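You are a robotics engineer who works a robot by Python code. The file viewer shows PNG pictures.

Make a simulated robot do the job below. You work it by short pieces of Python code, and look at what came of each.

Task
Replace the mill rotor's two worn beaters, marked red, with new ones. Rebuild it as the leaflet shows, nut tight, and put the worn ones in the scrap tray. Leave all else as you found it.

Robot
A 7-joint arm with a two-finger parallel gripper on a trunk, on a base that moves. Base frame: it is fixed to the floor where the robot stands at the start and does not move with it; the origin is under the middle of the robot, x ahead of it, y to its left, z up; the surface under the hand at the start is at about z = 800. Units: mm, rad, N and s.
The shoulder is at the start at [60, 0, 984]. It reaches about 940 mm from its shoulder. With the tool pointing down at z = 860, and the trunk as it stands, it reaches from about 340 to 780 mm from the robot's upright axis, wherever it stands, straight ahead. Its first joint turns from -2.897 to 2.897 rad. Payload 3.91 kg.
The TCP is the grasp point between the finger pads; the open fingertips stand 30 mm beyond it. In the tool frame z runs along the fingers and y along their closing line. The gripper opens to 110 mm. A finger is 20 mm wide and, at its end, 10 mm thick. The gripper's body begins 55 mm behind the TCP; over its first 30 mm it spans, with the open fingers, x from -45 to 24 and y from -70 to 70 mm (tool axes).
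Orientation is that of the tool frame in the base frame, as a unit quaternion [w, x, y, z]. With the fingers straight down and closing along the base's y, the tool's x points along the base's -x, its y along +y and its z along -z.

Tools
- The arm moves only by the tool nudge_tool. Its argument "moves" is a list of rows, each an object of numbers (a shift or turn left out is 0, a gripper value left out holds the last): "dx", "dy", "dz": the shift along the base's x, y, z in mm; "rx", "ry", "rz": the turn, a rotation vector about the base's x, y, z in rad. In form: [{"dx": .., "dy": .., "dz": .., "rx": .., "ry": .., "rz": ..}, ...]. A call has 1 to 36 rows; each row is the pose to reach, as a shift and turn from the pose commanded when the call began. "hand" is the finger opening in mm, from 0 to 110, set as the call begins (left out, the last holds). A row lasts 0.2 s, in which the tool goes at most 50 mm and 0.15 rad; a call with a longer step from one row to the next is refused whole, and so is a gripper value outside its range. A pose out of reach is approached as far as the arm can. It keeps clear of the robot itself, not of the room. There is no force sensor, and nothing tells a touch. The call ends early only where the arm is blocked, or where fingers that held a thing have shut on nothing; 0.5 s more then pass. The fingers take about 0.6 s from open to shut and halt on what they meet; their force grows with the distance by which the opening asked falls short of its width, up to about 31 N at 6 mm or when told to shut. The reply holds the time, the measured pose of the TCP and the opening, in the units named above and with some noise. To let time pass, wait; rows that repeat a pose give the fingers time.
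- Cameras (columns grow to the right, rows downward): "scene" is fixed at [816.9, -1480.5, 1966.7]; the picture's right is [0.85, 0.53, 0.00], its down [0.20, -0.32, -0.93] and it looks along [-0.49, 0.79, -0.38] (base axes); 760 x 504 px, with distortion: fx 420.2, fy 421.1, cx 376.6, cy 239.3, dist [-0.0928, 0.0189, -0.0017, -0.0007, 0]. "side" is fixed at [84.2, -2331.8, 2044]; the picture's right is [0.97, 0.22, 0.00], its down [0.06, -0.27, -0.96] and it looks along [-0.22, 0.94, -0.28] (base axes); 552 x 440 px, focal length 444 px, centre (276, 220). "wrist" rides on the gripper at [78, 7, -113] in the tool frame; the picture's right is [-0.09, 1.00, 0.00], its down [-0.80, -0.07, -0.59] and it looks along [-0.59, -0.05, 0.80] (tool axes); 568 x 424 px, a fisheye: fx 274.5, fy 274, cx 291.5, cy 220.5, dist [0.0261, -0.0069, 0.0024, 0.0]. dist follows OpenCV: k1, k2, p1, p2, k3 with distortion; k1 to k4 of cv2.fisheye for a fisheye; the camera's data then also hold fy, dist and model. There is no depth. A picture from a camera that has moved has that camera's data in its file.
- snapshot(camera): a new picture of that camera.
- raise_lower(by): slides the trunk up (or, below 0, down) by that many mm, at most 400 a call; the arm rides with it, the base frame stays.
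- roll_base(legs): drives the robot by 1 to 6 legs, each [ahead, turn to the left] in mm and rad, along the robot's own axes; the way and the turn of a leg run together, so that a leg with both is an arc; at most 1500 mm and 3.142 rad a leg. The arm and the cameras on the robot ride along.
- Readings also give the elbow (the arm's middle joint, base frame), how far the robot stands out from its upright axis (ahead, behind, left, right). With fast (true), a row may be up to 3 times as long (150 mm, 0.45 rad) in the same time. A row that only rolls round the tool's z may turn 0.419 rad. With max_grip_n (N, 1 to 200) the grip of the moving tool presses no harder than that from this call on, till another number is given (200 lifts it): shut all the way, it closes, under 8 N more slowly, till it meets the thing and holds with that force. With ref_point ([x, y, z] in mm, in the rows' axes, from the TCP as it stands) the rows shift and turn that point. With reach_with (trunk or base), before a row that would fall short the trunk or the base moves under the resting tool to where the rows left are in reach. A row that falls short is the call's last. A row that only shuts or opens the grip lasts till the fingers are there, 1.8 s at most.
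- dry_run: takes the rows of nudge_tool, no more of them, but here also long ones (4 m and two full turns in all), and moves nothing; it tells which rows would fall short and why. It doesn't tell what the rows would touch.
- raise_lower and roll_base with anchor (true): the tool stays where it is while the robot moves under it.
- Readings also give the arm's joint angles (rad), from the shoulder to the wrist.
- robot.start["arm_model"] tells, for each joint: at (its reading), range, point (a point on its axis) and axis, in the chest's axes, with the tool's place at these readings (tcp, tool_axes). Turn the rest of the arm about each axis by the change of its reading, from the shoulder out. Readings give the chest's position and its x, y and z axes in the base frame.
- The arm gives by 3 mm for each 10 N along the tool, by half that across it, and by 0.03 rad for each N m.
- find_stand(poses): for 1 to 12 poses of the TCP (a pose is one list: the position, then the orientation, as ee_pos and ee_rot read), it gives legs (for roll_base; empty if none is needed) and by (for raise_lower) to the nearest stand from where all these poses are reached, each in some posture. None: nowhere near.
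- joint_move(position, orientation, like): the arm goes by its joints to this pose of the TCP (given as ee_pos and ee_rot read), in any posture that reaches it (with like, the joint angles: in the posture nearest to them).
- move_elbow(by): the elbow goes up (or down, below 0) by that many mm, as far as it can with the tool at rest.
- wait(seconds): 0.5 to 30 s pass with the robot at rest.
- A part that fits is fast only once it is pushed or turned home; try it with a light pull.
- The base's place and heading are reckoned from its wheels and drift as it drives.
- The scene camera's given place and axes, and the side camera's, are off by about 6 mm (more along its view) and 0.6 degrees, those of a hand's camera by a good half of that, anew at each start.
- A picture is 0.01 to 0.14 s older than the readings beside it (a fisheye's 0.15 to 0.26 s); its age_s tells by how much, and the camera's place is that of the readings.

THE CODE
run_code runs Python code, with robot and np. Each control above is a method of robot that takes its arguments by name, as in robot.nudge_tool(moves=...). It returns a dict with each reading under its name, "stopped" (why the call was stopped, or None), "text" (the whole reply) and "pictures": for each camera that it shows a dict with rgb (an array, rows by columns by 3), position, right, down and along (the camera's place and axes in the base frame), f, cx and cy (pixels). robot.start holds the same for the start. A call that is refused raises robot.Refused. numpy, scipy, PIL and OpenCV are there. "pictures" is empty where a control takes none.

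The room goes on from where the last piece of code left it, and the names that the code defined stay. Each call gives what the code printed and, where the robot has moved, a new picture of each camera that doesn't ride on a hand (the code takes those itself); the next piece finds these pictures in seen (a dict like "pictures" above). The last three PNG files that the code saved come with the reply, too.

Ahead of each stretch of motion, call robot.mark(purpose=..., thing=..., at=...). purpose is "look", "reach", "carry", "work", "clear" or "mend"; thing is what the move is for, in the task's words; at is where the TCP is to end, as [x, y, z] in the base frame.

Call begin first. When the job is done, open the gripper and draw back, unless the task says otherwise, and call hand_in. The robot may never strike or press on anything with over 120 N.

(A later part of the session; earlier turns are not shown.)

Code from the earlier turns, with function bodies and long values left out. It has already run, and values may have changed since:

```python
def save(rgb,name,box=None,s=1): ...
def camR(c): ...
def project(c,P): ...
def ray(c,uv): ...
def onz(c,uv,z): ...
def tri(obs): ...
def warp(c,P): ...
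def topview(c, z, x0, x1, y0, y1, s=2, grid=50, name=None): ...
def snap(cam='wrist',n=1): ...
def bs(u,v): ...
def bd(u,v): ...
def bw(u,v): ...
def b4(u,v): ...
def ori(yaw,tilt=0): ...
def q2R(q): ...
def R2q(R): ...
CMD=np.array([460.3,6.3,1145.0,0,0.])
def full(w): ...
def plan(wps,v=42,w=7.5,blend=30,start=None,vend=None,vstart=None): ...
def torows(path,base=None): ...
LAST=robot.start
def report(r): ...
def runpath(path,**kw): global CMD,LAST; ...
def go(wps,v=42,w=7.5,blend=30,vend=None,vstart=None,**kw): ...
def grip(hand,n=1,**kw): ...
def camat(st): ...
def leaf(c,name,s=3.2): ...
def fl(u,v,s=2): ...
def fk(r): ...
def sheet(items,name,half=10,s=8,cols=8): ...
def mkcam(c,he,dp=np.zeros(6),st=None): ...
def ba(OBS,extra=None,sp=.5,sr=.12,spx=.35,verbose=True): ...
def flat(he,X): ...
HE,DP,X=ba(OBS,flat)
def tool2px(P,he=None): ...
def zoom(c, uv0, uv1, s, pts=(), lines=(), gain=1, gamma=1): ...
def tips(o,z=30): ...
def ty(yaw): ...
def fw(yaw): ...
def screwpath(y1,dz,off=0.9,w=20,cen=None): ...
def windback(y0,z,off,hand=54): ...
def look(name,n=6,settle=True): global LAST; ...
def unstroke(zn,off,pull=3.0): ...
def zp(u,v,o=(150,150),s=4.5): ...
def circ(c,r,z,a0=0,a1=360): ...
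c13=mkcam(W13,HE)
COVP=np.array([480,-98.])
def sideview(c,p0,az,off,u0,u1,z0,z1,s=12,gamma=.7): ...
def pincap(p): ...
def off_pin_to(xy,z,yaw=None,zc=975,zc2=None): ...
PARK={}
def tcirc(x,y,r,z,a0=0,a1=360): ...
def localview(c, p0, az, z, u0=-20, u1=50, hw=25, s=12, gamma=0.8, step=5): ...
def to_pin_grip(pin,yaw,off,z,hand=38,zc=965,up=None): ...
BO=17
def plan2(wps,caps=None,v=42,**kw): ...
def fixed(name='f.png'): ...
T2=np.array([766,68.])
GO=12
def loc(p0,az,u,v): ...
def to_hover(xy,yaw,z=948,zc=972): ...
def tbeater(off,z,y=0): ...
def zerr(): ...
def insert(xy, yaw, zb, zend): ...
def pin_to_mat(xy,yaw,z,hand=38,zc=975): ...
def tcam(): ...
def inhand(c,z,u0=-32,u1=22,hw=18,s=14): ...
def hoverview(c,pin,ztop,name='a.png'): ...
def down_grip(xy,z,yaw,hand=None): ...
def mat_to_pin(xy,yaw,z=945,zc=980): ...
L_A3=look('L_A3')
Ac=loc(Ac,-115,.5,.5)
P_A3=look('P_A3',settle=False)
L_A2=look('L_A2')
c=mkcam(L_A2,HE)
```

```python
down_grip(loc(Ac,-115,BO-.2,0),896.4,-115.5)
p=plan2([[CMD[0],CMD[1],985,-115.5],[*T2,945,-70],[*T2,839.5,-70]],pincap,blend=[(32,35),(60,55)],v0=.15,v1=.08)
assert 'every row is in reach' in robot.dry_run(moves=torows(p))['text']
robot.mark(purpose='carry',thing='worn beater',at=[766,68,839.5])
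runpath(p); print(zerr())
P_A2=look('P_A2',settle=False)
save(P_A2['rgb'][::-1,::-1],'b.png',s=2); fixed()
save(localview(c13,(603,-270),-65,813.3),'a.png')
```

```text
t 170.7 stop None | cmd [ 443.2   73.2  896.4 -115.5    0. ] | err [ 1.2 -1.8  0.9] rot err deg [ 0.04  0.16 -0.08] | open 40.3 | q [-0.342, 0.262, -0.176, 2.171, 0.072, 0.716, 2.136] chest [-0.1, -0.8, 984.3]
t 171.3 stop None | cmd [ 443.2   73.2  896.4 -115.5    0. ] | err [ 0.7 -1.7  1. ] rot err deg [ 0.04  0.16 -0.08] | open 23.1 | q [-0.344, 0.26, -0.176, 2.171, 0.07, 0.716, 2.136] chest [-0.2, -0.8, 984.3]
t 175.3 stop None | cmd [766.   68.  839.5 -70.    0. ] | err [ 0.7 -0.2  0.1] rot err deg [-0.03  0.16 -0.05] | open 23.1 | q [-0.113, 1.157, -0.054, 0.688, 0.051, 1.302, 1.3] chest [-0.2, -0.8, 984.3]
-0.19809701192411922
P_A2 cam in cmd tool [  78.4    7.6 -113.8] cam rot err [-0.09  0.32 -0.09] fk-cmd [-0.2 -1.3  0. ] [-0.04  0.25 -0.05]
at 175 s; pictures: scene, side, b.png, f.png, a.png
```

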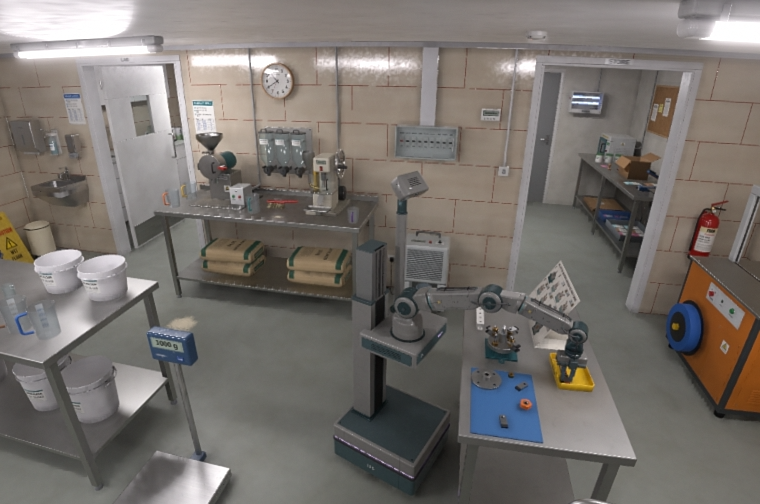

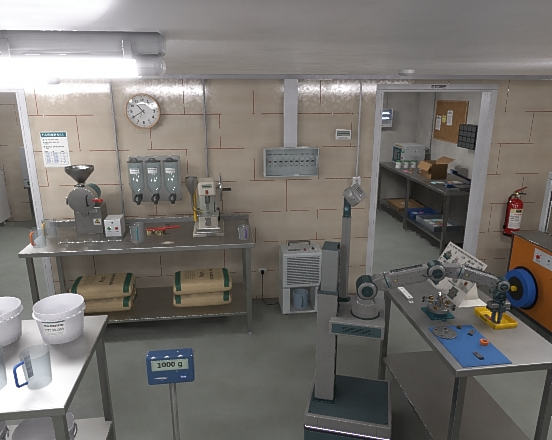

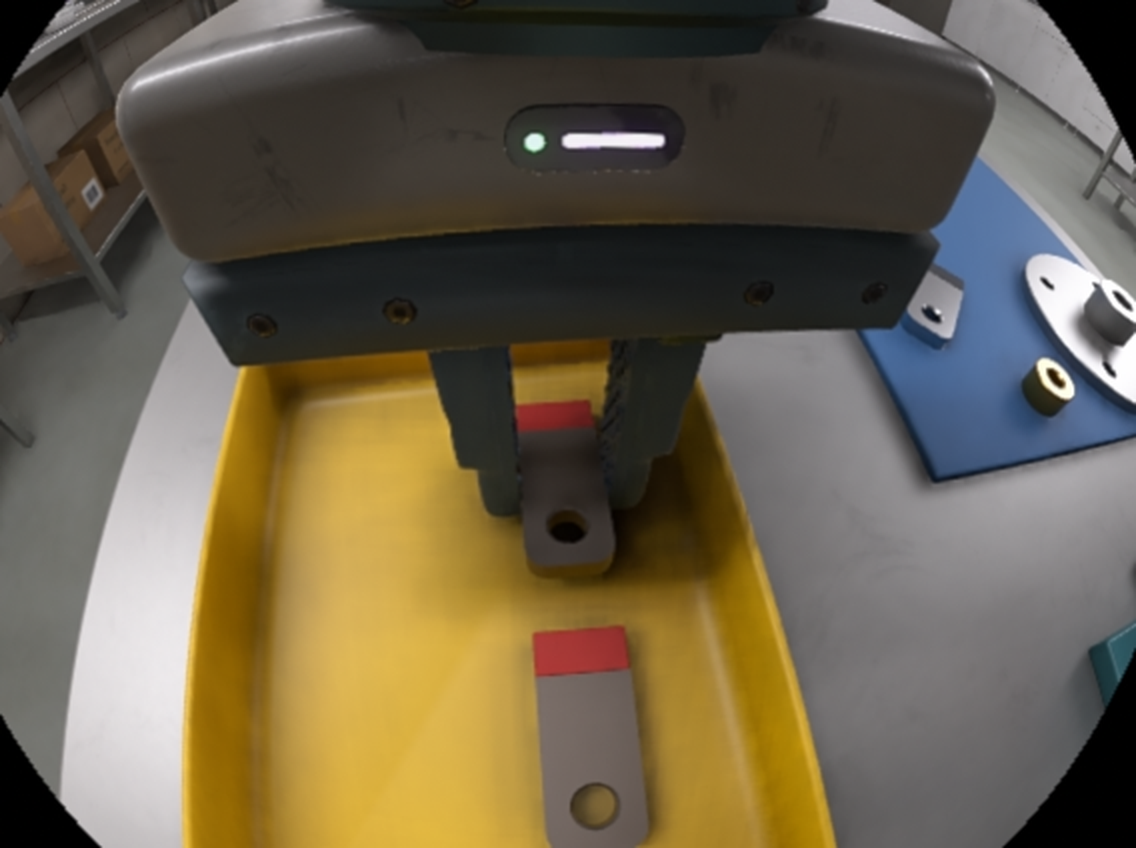

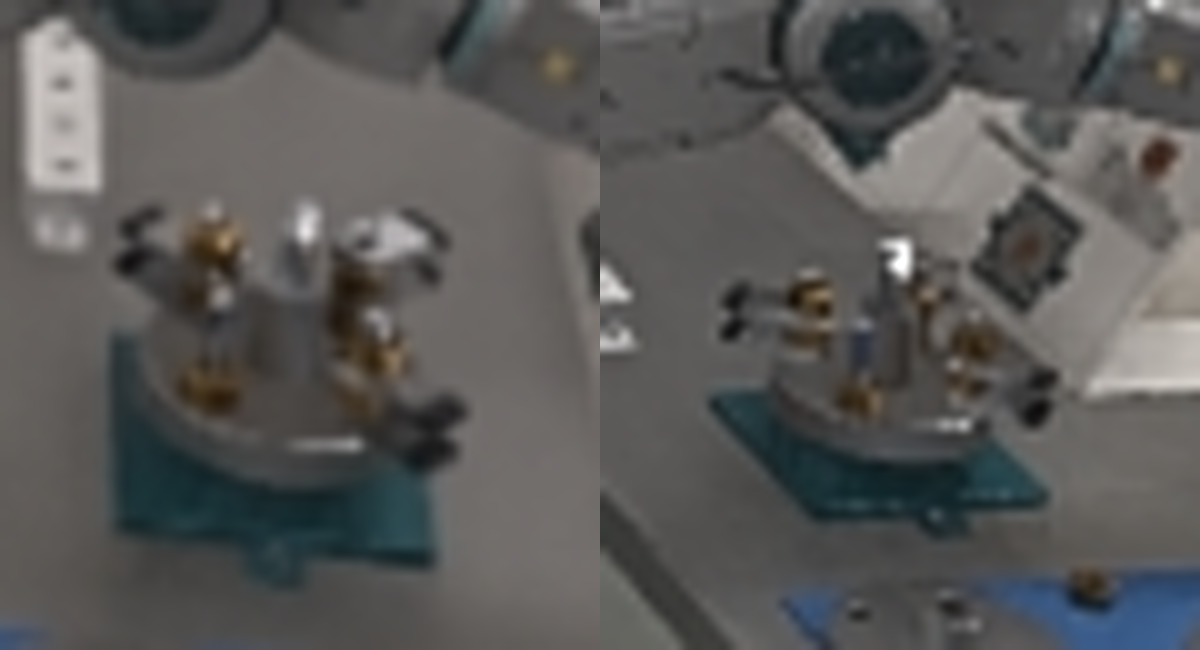

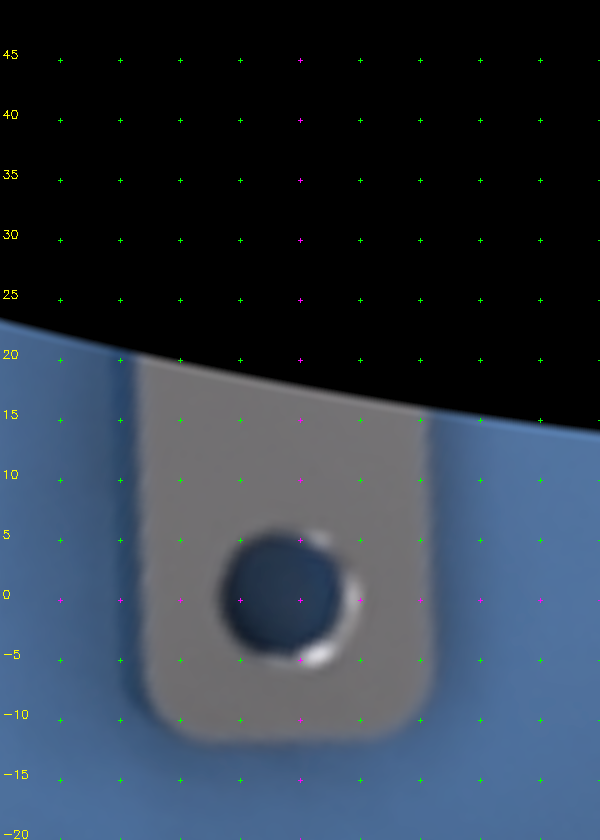

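```python
robot.mark(purpose='clear',thing='worn beater',at=[766,68,839.5])
grip(38)
hN2=loc((603,-270),-65,0,1); yw=-64
xy=hN2+GO*fw(yw)
robot.mark(purpose='reach',thing='new beater',at=[*map(float,xy),837])
runpath(plan2([[*T2,912,-70],[*xy,912,yw],[*xy,860,yw]],blend=[(35,40),(60,42)]))
N2=look('N2'); c=mkcam(N2,HE)
save(localview(c,hN2,yw,813.3,u1=55),'a.png'); save(N2['rgb'][::-1,::-1],'b.png',s=2)
```

```text
t 175.8 stop None | cmd [766.   68.  839.5 -70.    0. ] | err [ 0.9 -0.1  0.1] rot err deg [-0.03  0.16 -0.05] | open 38.0 | q [-0.113, 1.157, -0.054, 0.686, 0.051, 1.302, 1.3] chest [-0.1, -0.8, 984.3]
t 179.0 stop None | cmd [ 609.2 -280.4  860.   -64.     0. ] | err [ 0.6 -1.6  1.1] rot err deg [-0.06 -0.1  -0.17] | open 38.0 | q [0.45, 0.808, -0.04, 1.323, 0.033, 1.011, 0.625] chest [-0.1, -0.9, 984.2]
t 179.5 stop None | cmd [ 609.2 -280.4  860.   -64.     0. ] | err [ 0.6 -1.4  1.5] rot err deg [-0.16 -0.04 -0.17] | open 38.0 | q [0.45, 0.808, -0.04, 1.323, 0.033, 1.011, 0.625] chest [-0.1, -1.0, 984.2]
N2 cam in cmd tool [  76.5    7.  -113.8] cam rot err [-0.15  0.06 -0.14] fk-cmd [-0.  -2.5  0.7] [-0.05  0.02 -0.19]
at 180 s; pictures: scene, side, a.png, b.png
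```

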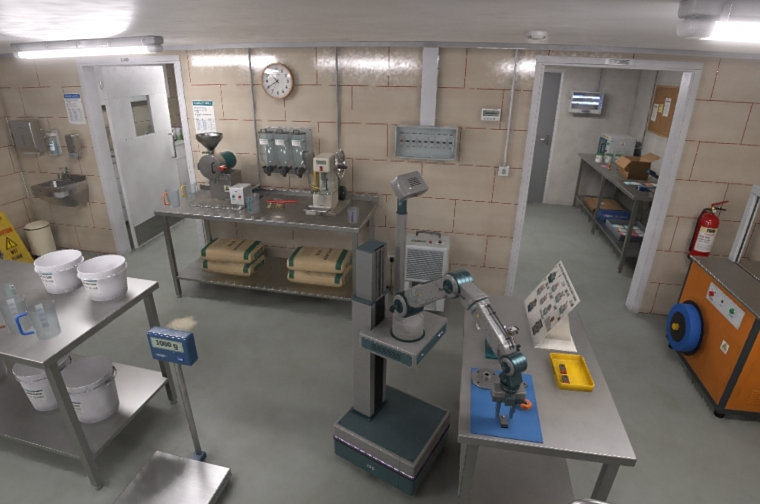

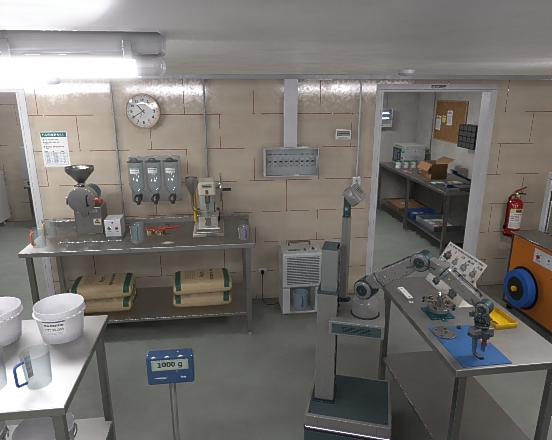

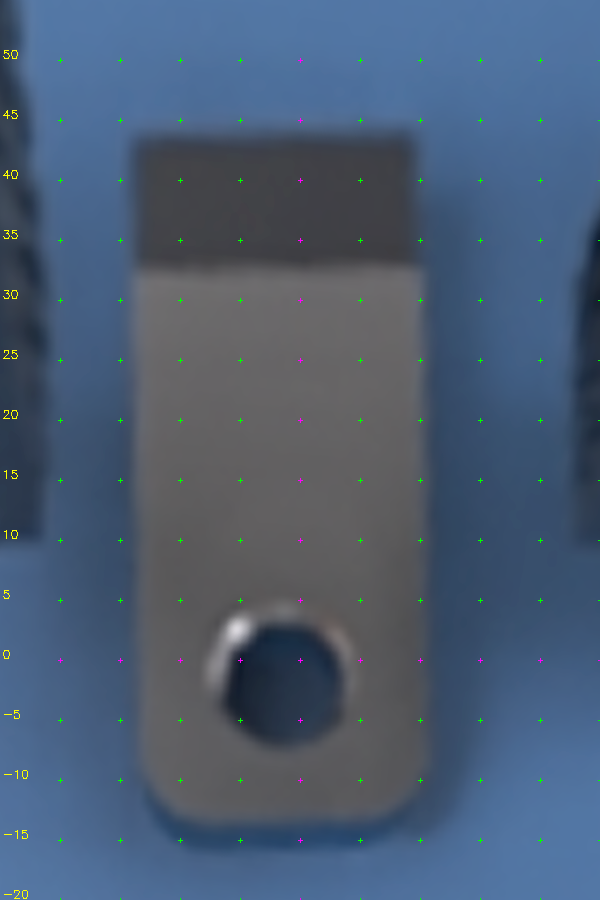

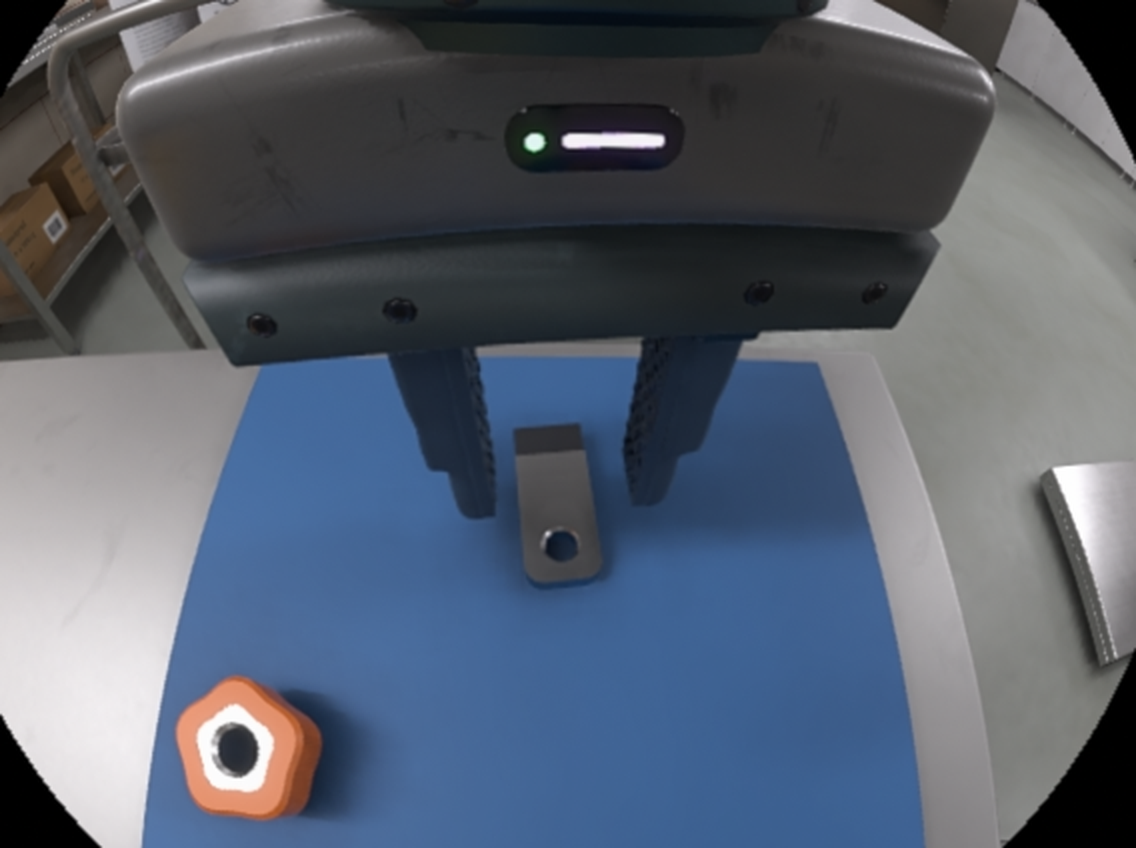

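```python
h=loc(hN2,yw,-1.4,1.4); yw=-63.3
down_grip(h+GO*fw(yw),836.7,yw)
robot.mark(purpose='carry',thing='new beater',at=[*map(float,Ac+GO*fw(-115)),897])
xy=Ac+GO*fw(-115)
runpath(plan2([[CMD[0],CMD[1],905,yw-3],[*xy,996,-115],[*xy,980,-115]],blend=[(45,60),(50,15)],v1=.1))
H_N2=look('H_N2',8); hoverview(H_N2,Ac,23.5)
```

```text
t 180.6 stop None | cmd [ 609.9 -278.4  836.7  -63.3    0. ] | err [ 0.6 -0.5 -0.2] rot err deg [-0.04  0.16  0.12] | open 38.0 | q [0.447, 0.84, -0.037, 1.337, 0.031, 0.967, 0.613] chest [0.0, -0.1, 983.8]
t 181.2 stop None | cmd [ 609.9 -278.4  836.7  -63.3    0. ] | err [ 0.6 -0.4  0. ] rot err deg [-0.04  0.16  0.12] | open 23.1 | q [0.447, 0.84, -0.037, 1.337, 0.031, 0.967, 0.613] chest [-0.1, -0.1, 983.8]
t 184.4 stop None | cmd [ 445.3   77.5  980.  -115.     0. ] | err [ 2.1 -1.2  0.3] rot err deg [0.1  0.06 0.09] | open 23.1 | q [-0.236, 0.127, -0.042, 2.059, 0.007, 0.955, 2.196] chest [-0.1, -0.0, 984.0]
t 184.9 stop None | cmd [ 445.3   77.5  980.  -115.     0. ] | err [ 2.3 -1.6  0.6] rot err deg [0.1  0.06 0.09] | open 23.1 | q [-0.236, 0.127, -0.042, 2.059, 0.007, 0.955, 2.194] chest [-0.1, 0.1, 984.0]
H_N2 cam in cmd tool [  78.8    7.3 -112.8] cam rot err [0.14 0.16 0.12] fk-cmd [ 0.4 -0.3  0.1] [ 0.03 -0.03  0.19]
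at 185 s; pictures: scene, side, a.png
```

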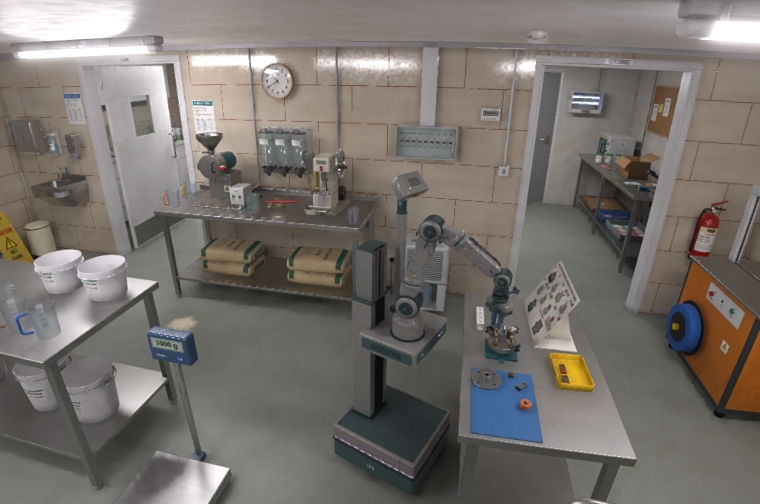

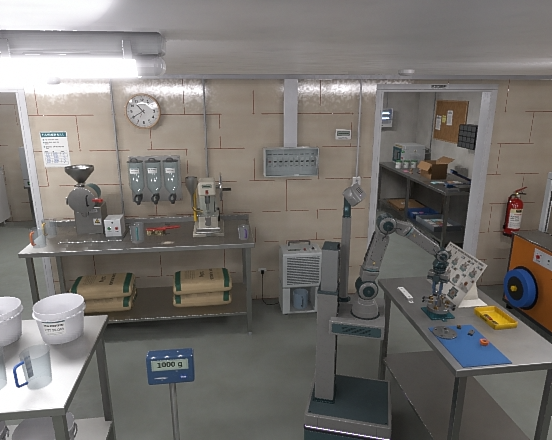

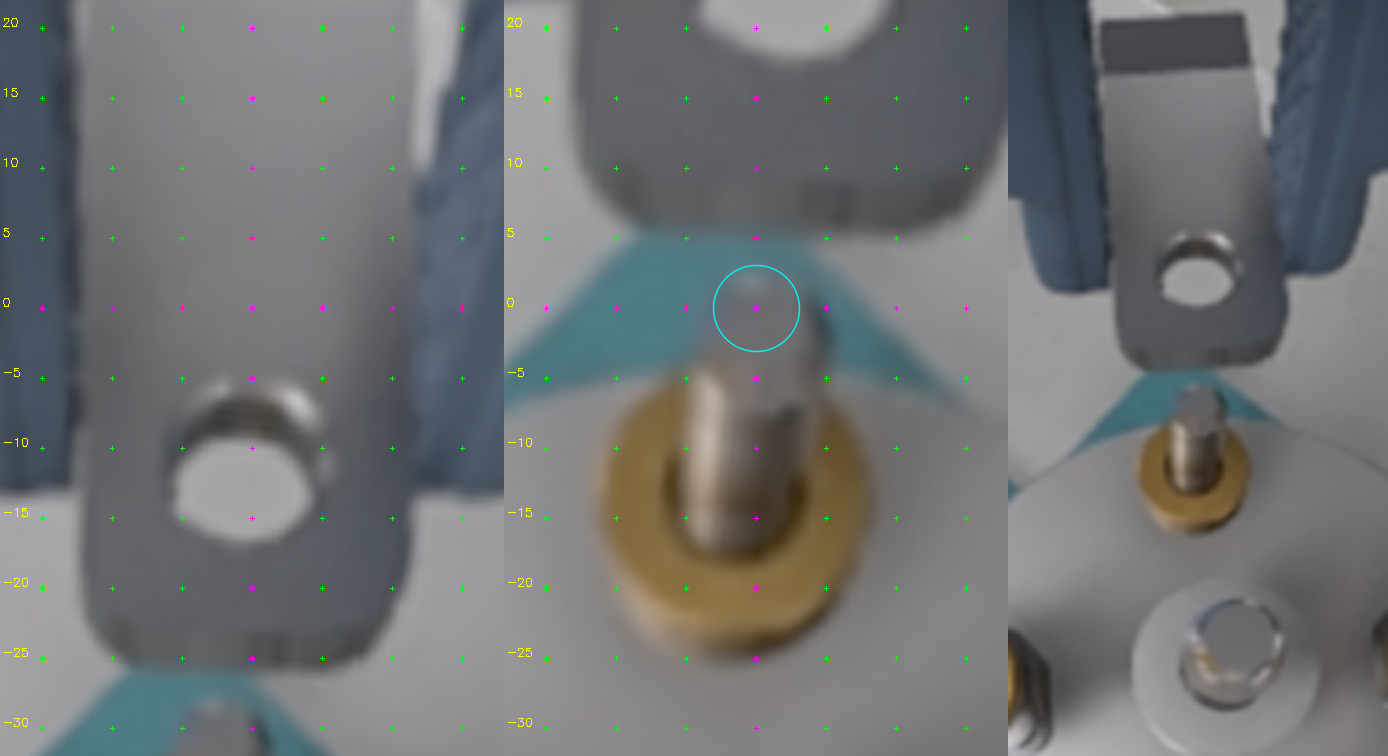

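```python
xy=loc(Ac,-115,10.1,-.9)
ok=insert(xy,-115,31.5,896.6)
I_N2=look('I_N2',settle=False)
save(zoom(I_N2,(210,170),(350,330),5,gamma=.7),'b.png')
assert ok and zerr()<3
robot.mark(purpose='clear',thing='new beater',at=[float(CMD[0]),float(CMD[1]),897])
grip(40)
robot.mark(purpose='reach',thing='bush on the mat',at=[562,-25,838])
pin_to_mat(PARK['A3'],-115,862)
L_A3m=look('L_A3m'); c=mkcam(L_A3m,HE)
save(np.hstack([localview(c,CMD[:2],-115,819.3,hw=19),localview(c,PARK['A4']-17*fw(-115),-115,813.3,hw=19)]),'a.png')
```

```text
t 186.6 stop None | cmd [ 445.3   79.6  929.5 -115.     0. ] | err [ 0.2 -0.   0. ] rot err deg [0.1  0.06 0.09] | open 23.1 | q [-0.237, 0.204, -0.042, 2.128, 0.012, 0.81, 2.194] chest [0.0, 0.1, 984.0]
t 188.1 stop None | cmd [ 445.3   79.6  896.6 -115.     0. ] | err [ 0.6 -1.1 -0.1] rot err deg [0.1  0.06 0.09] | open 23.1 | q [-0.239, 0.264, -0.042, 2.164, 0.017, 0.716, 2.19] chest [-0.1, 0.1, 984.0]
zerr -0.4977345747876143
I_N2 cam in cmd tool [  77.7    5.8 -114.6] cam rot err [ 0.09 -0.04  0.14] fk-cmd [-0.5 -0.8 -0.4] [-0.01  0.12  0.14]
t 188.6 stop None | cmd [ 445.3   79.6  896.6 -115.     0. ] | err [ 0.7 -1.  -0.2] rot err deg [0.1  0.06 0.09] | open 40.1 | q [-0.239, 0.264, -0.042, 2.162, 0.017, 0.716, 2.19] chest [-0.2, 0.1, 984.1]
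t 191.0 stop None | cmd [ 562.  -25.  862. -115.    0.] | err [0.3 0.2 0.2] rot err deg [0.1  0.06 0.09] | open 40.1 | q [-0.014, 0.546, -0.086, 1.815, 0.063, 0.782, 1.902] chest [-0.2, 0.1, 983.9]
t 191.5 stop None | cmd [ 562.  -25.  862. -115.    0.] | err [0.4 0.  0. ] rot err deg [0.1  0.06 0.09] | open 40.1 | q [-0.014, 0.548, -0.086, 1.815, 0.063, 0.782, 1.901] chest [-0.1, -0.0, 983.9]
L_A3m cam in cmd tool [  78.7    7.2 -114.1] cam rot err [0.11 0.04 0.1 ] fk-cmd [-0.1 -1.3 -0.3] [-0.02  0.05  0.1 ]
at 192 s; pictures: scene, side, b.png, a.png
```

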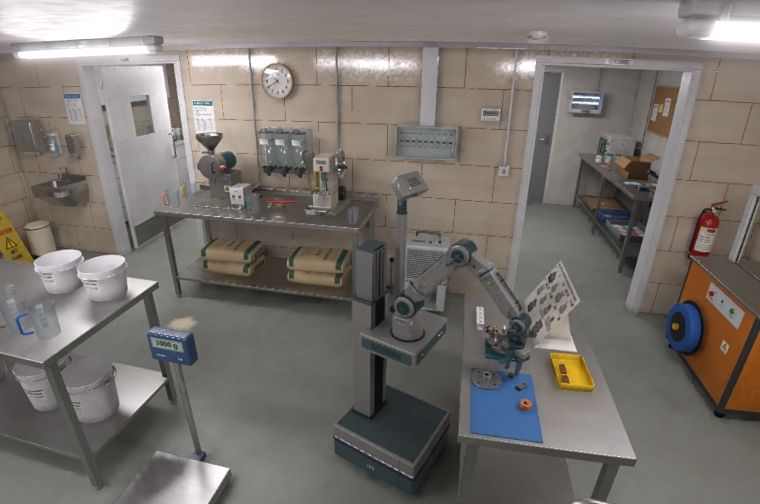

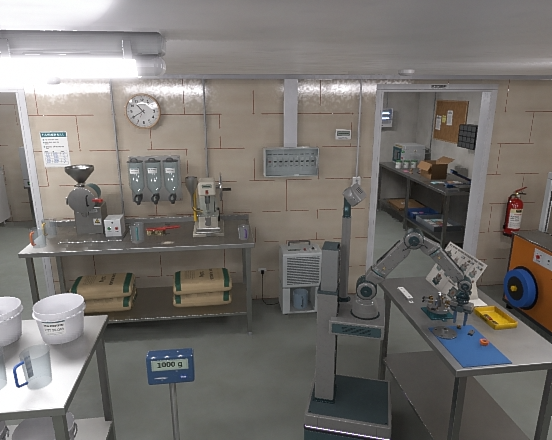

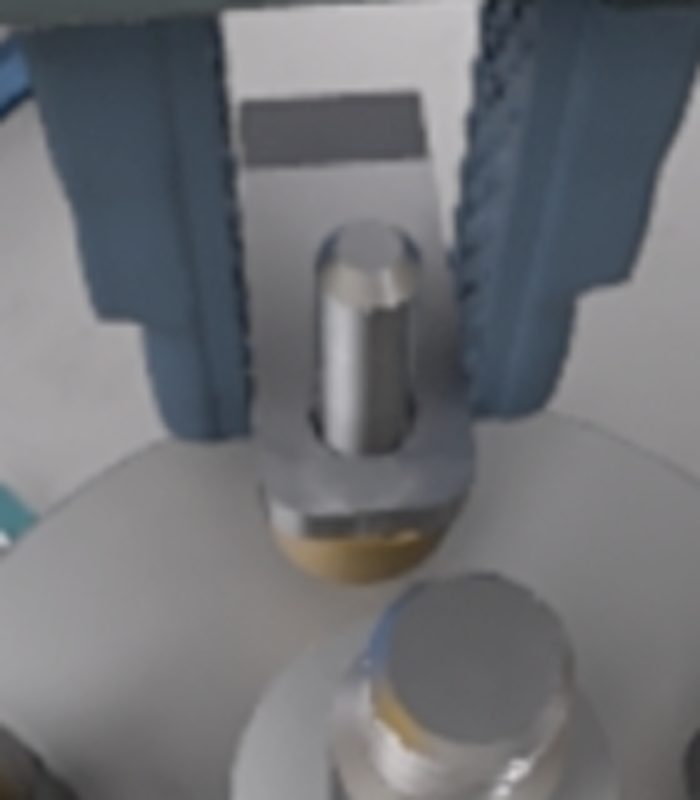

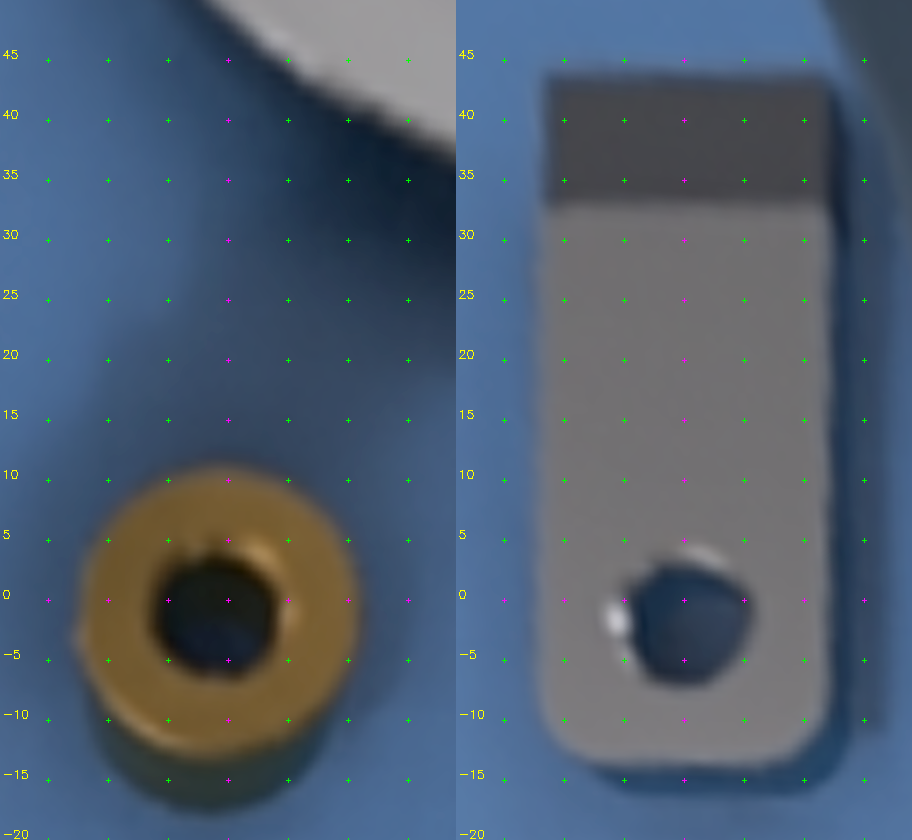

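```python
down_grip(loc(CMD[:2],-115,-1.0,.7),838,-115)
Ac=loc(Ac,-115,-.7,-.5)
robot.mark(purpose='carry',thing='bush',at=[*map(float,Ac),906])
to_hover(Ac,-115,z=978,zc=993)
H_A3=look('H_A3',8); hoverview(H_A3,Ac,18.7)
```

```text
t 192.7 stop None | cmd [ 563.1  -24.4  838.  -115.     0. ] | err [ 0.8 -0.7  0.4] rot err deg [0.1  0.06 0.09] | open 40.1 | q [-0.014, 0.592, -0.084, 1.824, 0.072, 0.731, 1.897] chest [0.0, -0.0, 983.9]
t 193.2 stop None | cmd [ 563.1  -24.4  838.  -115.     0. ] | err [ 0.8 -0.6  0.2] rot err deg [0.1  0.06 0.09] | open 22.1 | q [-0.014, 0.592, -0.084, 1.824, 0.07, 0.73, 1.897] chest [-0.1, -0.0, 983.9]
t 195.6 stop None | cmd [ 450.2   89.2  978.  -115.     0. ] | err [-0.4 -0.   2. ] rot err deg [0.1  0.06 0.09] | open 22.1 | q [-0.264, 0.145, -0.044, 2.04, 0.009, 0.956, 2.22] chest [-0.2, 0.1, 983.9]
t 196.1 stop None | cmd [ 450.2   89.2  978.  -115.     0. ] | err [ 0.1 -0.3  1. ] rot err deg [0.1  0.06 0.09] | open 22.1 | q [-0.264, 0.147, -0.044, 2.04, 0.009, 0.956, 2.22] chest [-0.1, 0.1, 983.9]
H_A3 cam in cmd tool [  77.3    6.4 -114.2] cam rot err [0.12 0.15 0.17] fk-cmd [-0.  -0.2 -0.1] [0.04 0.09 0.12]
at 196 s; pictures: scene, side, a.png
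```

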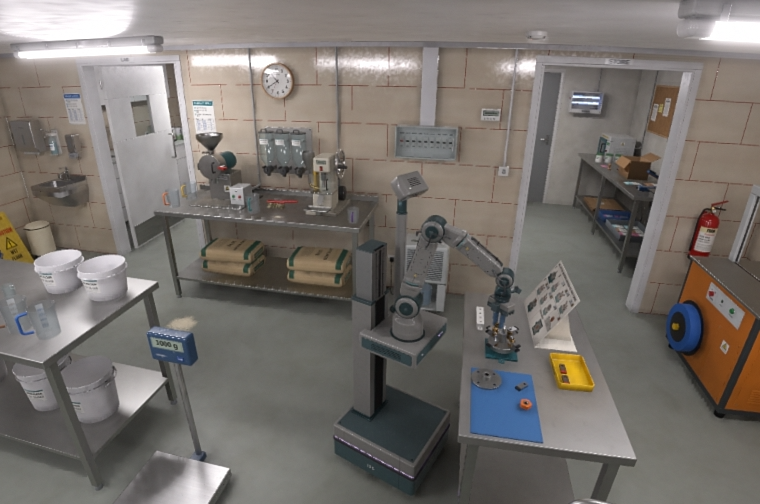

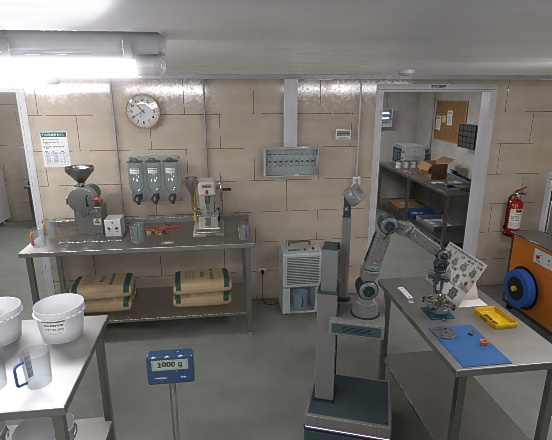

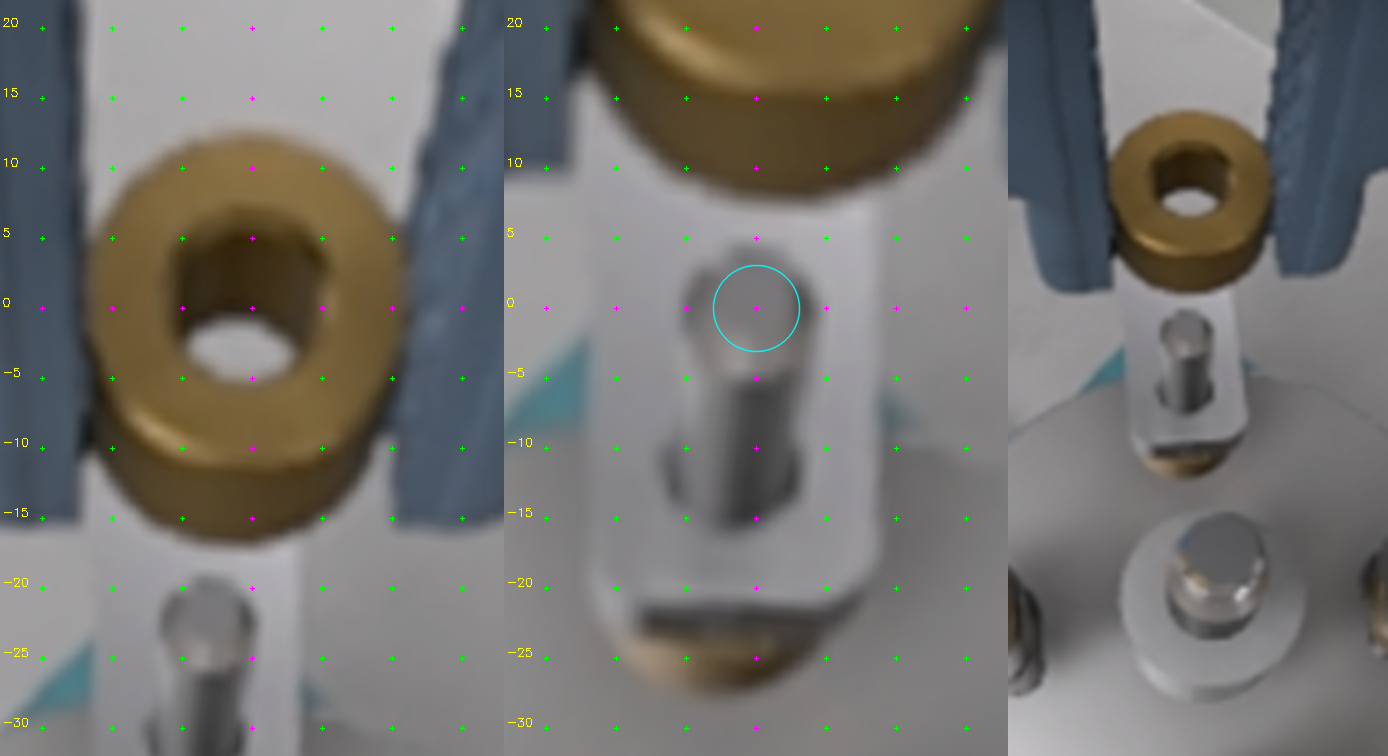

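```python
xy=loc(Ac,-115,.3,0)
ok=insert(xy,-115,32.7,905.9)
I_A3=look('I_A3',settle=False)
save(zoom(I_A3,(210,170),(350,330),5,gamma=.7),'b.png')
assert ok and zerr()<3
robot.mark(purpose='clear',thing='bush',at=[float(CMD[0]),float(CMD[1]),906])
grip(40)
hA4=loc(PARK['A4']-17*fw(-115),-115,-1.6,0)
robot.mark(purpose='reach',thing='sound beater on the mat',at=[*map(float,hA4+GO*fw(-115)),837])
pin_to_mat(hA4+GO*fw(-115),-115,860)
L_A4m=look('L_A4m'); c=mkcam(L_A4m,HE)
save(localview(c,hA4,-115,813.3,hw=19),'a.png')
```

```text
t 197.9 stop None | cmd [ 450.1   89.   930.7 -115.     0. ] | err [-0.9  0.6 -0.7] rot err deg [0.1  0.06 0.09] | open 22.1 | q [-0.264, 0.216, -0.045, 2.105, 0.014, 0.822, 2.217] chest [0.0, 0.1, 983.9]
t 198.9 stop None | cmd [ 450.1   89.   905.9 -115.     0. ] | err [ 0.6 -0.7  0.3] rot err deg [0.1  0.06 0.09] | open 22.1 | q [-0.264, 0.26, -0.045, 2.131, 0.017, 0.752, 2.211] chest [-0.1, 0.1, 983.9]
zerr 0.12554631341333788
I_A3 cam in cmd tool [  79.7    7.7 -114.8] cam rot err [0.14 0.07 0.09] fk-cmd [0.2 0.1 0.5] [-0.01  0.07  0.23]
t 199.5 stop None | cmd [ 450.1   89.   905.9 -115.     0. ] | err [ 0.5 -0.6  0.3] rot err deg [0.1  0.06 0.09] | open 40.5 | q [-0.264, 0.26, -0.045, 2.131, 0.017, 0.75, 2.211] chest [-0.2, 0.1, 983.9]
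t 202.1 stop None | cmd [ 620.8  -60.   860.  -115.     0. ] | err [ 0.4 -0.4 -0.1] rot err deg [0.1  0.06 0.09] | open 40.5 | q [0.044, 0.682, -0.096, 1.569, 0.079, 0.895, 1.838] chest [-0.1, -0.0, 983.3]
t 202.6 stop None | cmd [ 620.8  -60.   860.  -115.     0. ] | err [ 0.3 -0.4  0.3] rot err deg [0.1  0.06 0.09] | open 40.5 | q [0.044, 0.681, -0.096, 1.569, 0.079, 0.895, 1.838] chest [-0.8, 1.0, 983.4]
L_A4m cam in cmd tool [  78.7    8.5 -113.3] cam rot err [0.01 0.12 0.13] fk-cmd [-0.4 -0.7  0.5] [ 0.07 -0.03  0.05]
at 203 s; pictures: scene, side, b.png, a.png
```

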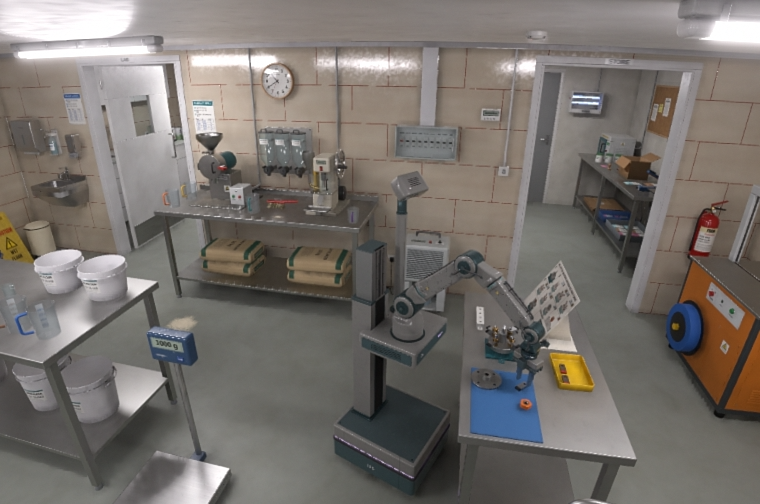

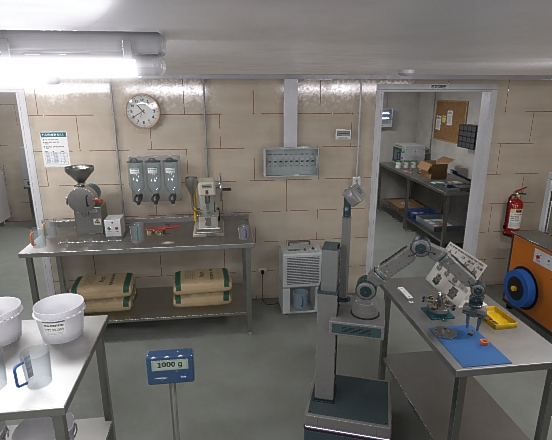

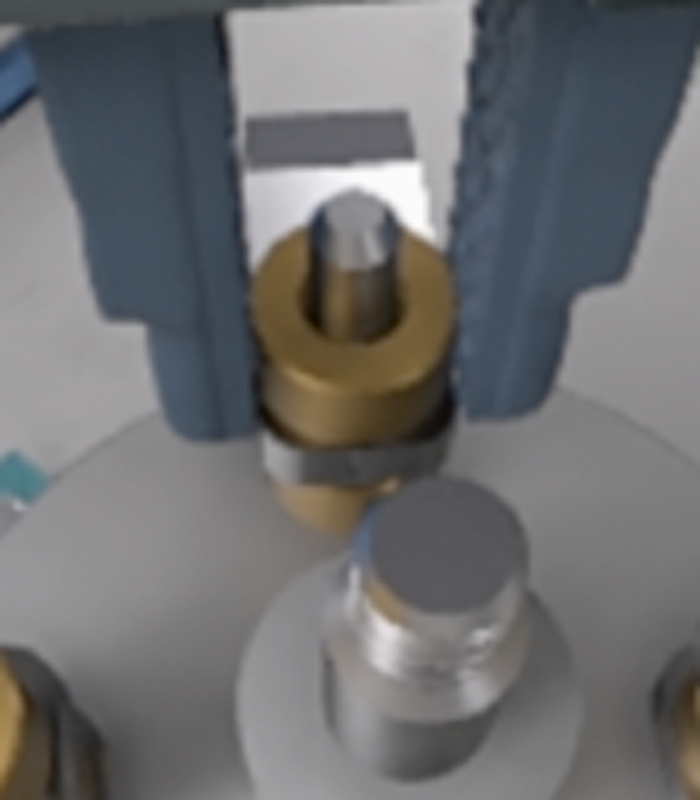

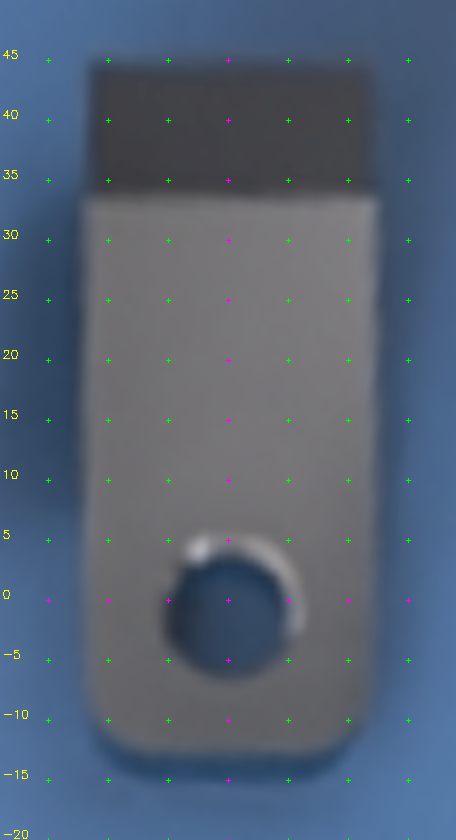

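```python
down_grip(loc(hA4,-115,GO-.4,-.1),836.8,-115)
robot.mark(purpose='carry',thing='sound beater',at=[*map(float,Ac+GO*fw(-115)),919])
to_hover(Ac+GO*fw(-115),-115,z=980,zc=995)
H_A4=look('H_A4',8); hoverview(H_A4,Ac,23.5)
```

```text
t 203.8 stop None | cmd [ 620.9  -59.6  836.8 -115.     0. ] | err [ 0.1 -1.8 -0.4] rot err deg [0.1  0.06 0.09] | open 40.5 | q [0.042, 0.717, -0.096, 1.583, 0.086, 0.846, 1.834] chest [-0.8, 1.0, 983.5]
t 204.4 stop None | cmd [ 620.9  -59.6  836.8 -115.     0. ] | err [ 0.1 -1.9 -0.7] rot err deg [0.1  0.06 0.09] | open 23.4 | q [0.042, 0.717, -0.096, 1.583, 0.084, 0.846, 1.834] chest [-0.8, 1.0, 983.4]
t 207.0 stop None | cmd [ 445.1   78.4  980.  -115.     0. ] | err [0.2 0.1 0.2] rot err deg [0.1  0.06 0.09] | open 23.4 | q [-0.258, 0.126, -0.061, 2.058, 0.01, 0.96, 2.196] chest [-0.9, 1.1, 983.4]
t 207.5 stop None | cmd [ 445.1   78.4  980.  -115.     0. ] | err [ 0.5 -0.1  0.3] rot err deg [0.1  0.06 0.09] | open 23.4 | q [-0.257, 0.126, -0.061, 2.058, 0.01, 0.96, 2.196] chest [-0.8, 1.1, 983.4]
H_A4 cam in cmd tool [  79.2    6.7 -113.8] cam rot err [0.17 0.09 0.15] fk-cmd [-1.   1.   0.2] [0.01 0.13 0.09]
at 208 s; pictures: scene, side, a.png
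```

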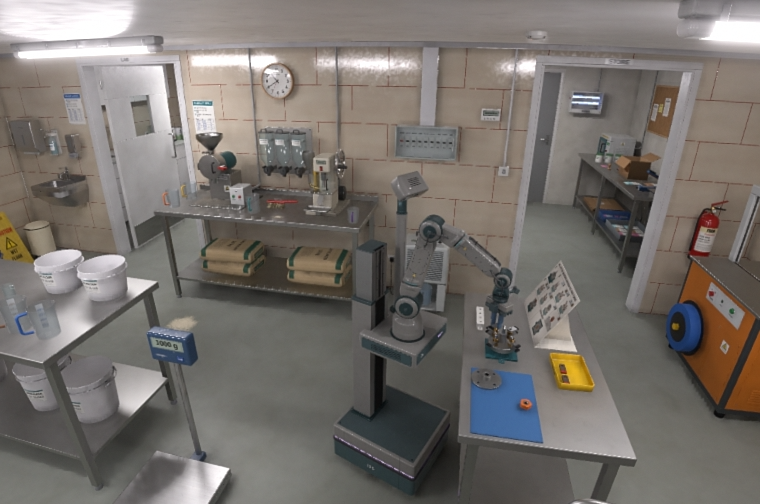

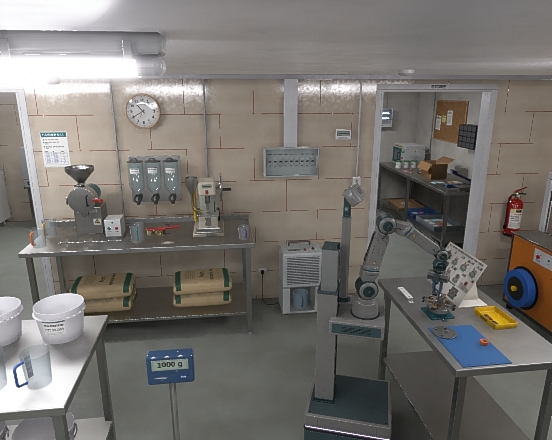

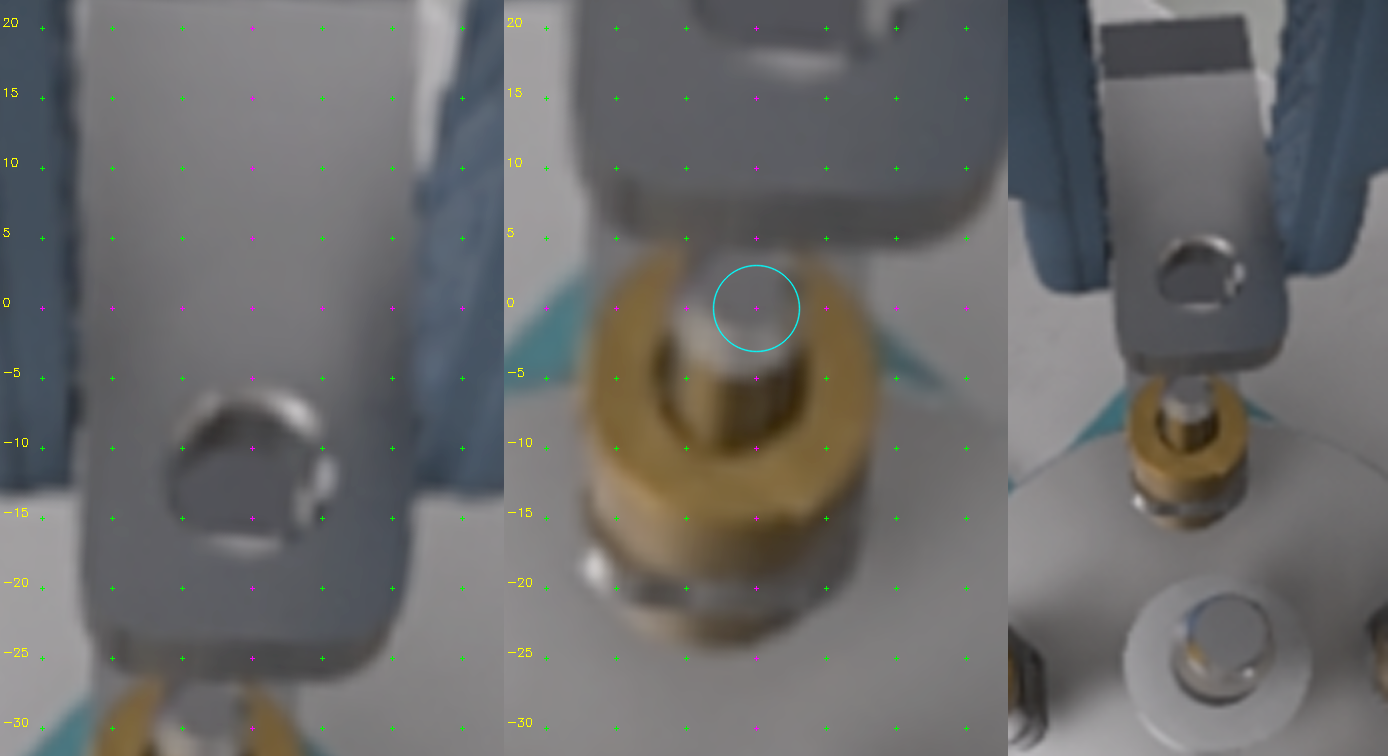

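```python
xy=loc(Ac,-115,12.9,.5)
ok=insert(xy,-115,31.5,918.8)
I_A4=look('I_A4',settle=False)
assert ok and zerr()<3
robot.mark(purpose='clear',thing='sound beater',at=[float(CMD[0]),float(CMD[1]),919])
grip(40)
R_A4p=look('R_A4p',settle=False)
save(R_A4p['rgb'][::-1,::-1],'b.png',s=2)
robot.mark(purpose='reach',thing='rotor cover disc',at=[480,-98,846.5])
p=plan2([[CMD[0],CMD[1],965,-113],[462,-5,975,-60],[*COVP,945,0],[*COVP,878,20]],blend=[(20,25),(40,40),(45,45)])
print(len(p))
runpath(p,hand=54)
L_C=look('L_C',8); c=mkcam(L_C,HE)
CH=[COVP+46.2*fw(a) for a in(-115,-25,65,155)]
save(zoom(L_C,(0,60),(420,400),3,gamma=.8,lines=[project(c,circ(COVP,62,812.7)),project(c,circ(COVP,18,831.5))]+[project(c,circ(h,5.8,812.7)) for h in CH]),'a.png'); fixed()
```

```text
t 209.2 stop None | cmd [ 445.2   77.3  929.5 -115.     0. ] | err [ 0.6 -0.1 -0.8] rot err deg [0.1  0.06 0.09] | open 23.4 | q [-0.253, 0.202, -0.063, 2.128, 0.019, 0.812, 2.185] chest [-0.7, 1.1, 983.4]
t 210.2 stop None | cmd [ 445.2   77.3  918.8 -115.     0. ] | err [-1.1  0.7  1. ] rot err deg [0.1  0.06 0.09] | open 23.4 | q [-0.253, 0.22, -0.063, 2.142, 0.021, 0.78, 2.183] chest [-0.9, 1.1, 983.5]
zerr 0.328730566284662
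I_A4 cam in cmd tool [  78.7    6.4 -113.9] cam rot err [0.14 0.17 0.15] fk-cmd [-0.9  0.6  0.2] [0.06 0.   0.03]
t 210.8 stop None | cmd [ 445.2   77.3  918.8 -115.     0. ] | err [-1.   0.8  0.9] rot err deg [0.1  0.06 0.09] | open 40.5 | q [-0.253, 0.22, -0.063, 2.142, 0.021, 0.78, 2.183] chest [-0.9, 1.1, 983.5]
R_A4p cam in cmd tool [  78.8    6.4 -113.9] cam rot err [0.14 0.16 0.15] fk-cmd [-0.9  0.6  0.2] [0.06 0.   0.03]
19
t 215.1 stop None | cmd [480. -98. 878.  20.   0.] | err [ 0.1 -0.8  0.1] rot err deg [0.11 0.02 0.04] | open 54.2 | q [0.323, 0.377, 0.108, 2.054, -0.059, 0.712, -0.529] chest [-1.0, 1.0, 983.5]
t 215.6 stop None | cmd [480. -98. 878.  20.   0.] | err [ 0.2 -0.8  0.3] rot err deg [ 0.09  0.13 -0.08] | open 54.2 | q [0.323, 0.377, 0.106, 2.054, -0.059, 0.714, -0.527] chest [-0.8, 1.0, 983.5]
L_C cam in cmd tool [  78.6    7.3 -113.7] cam rot err [ 0.01 -0.11  0.03] fk-cmd [-0.9 -0.9  0. ] [ 0.03  0.03 -0.12]
at 216 s; pictures: scene, side, b.png, a.png, f.png
```

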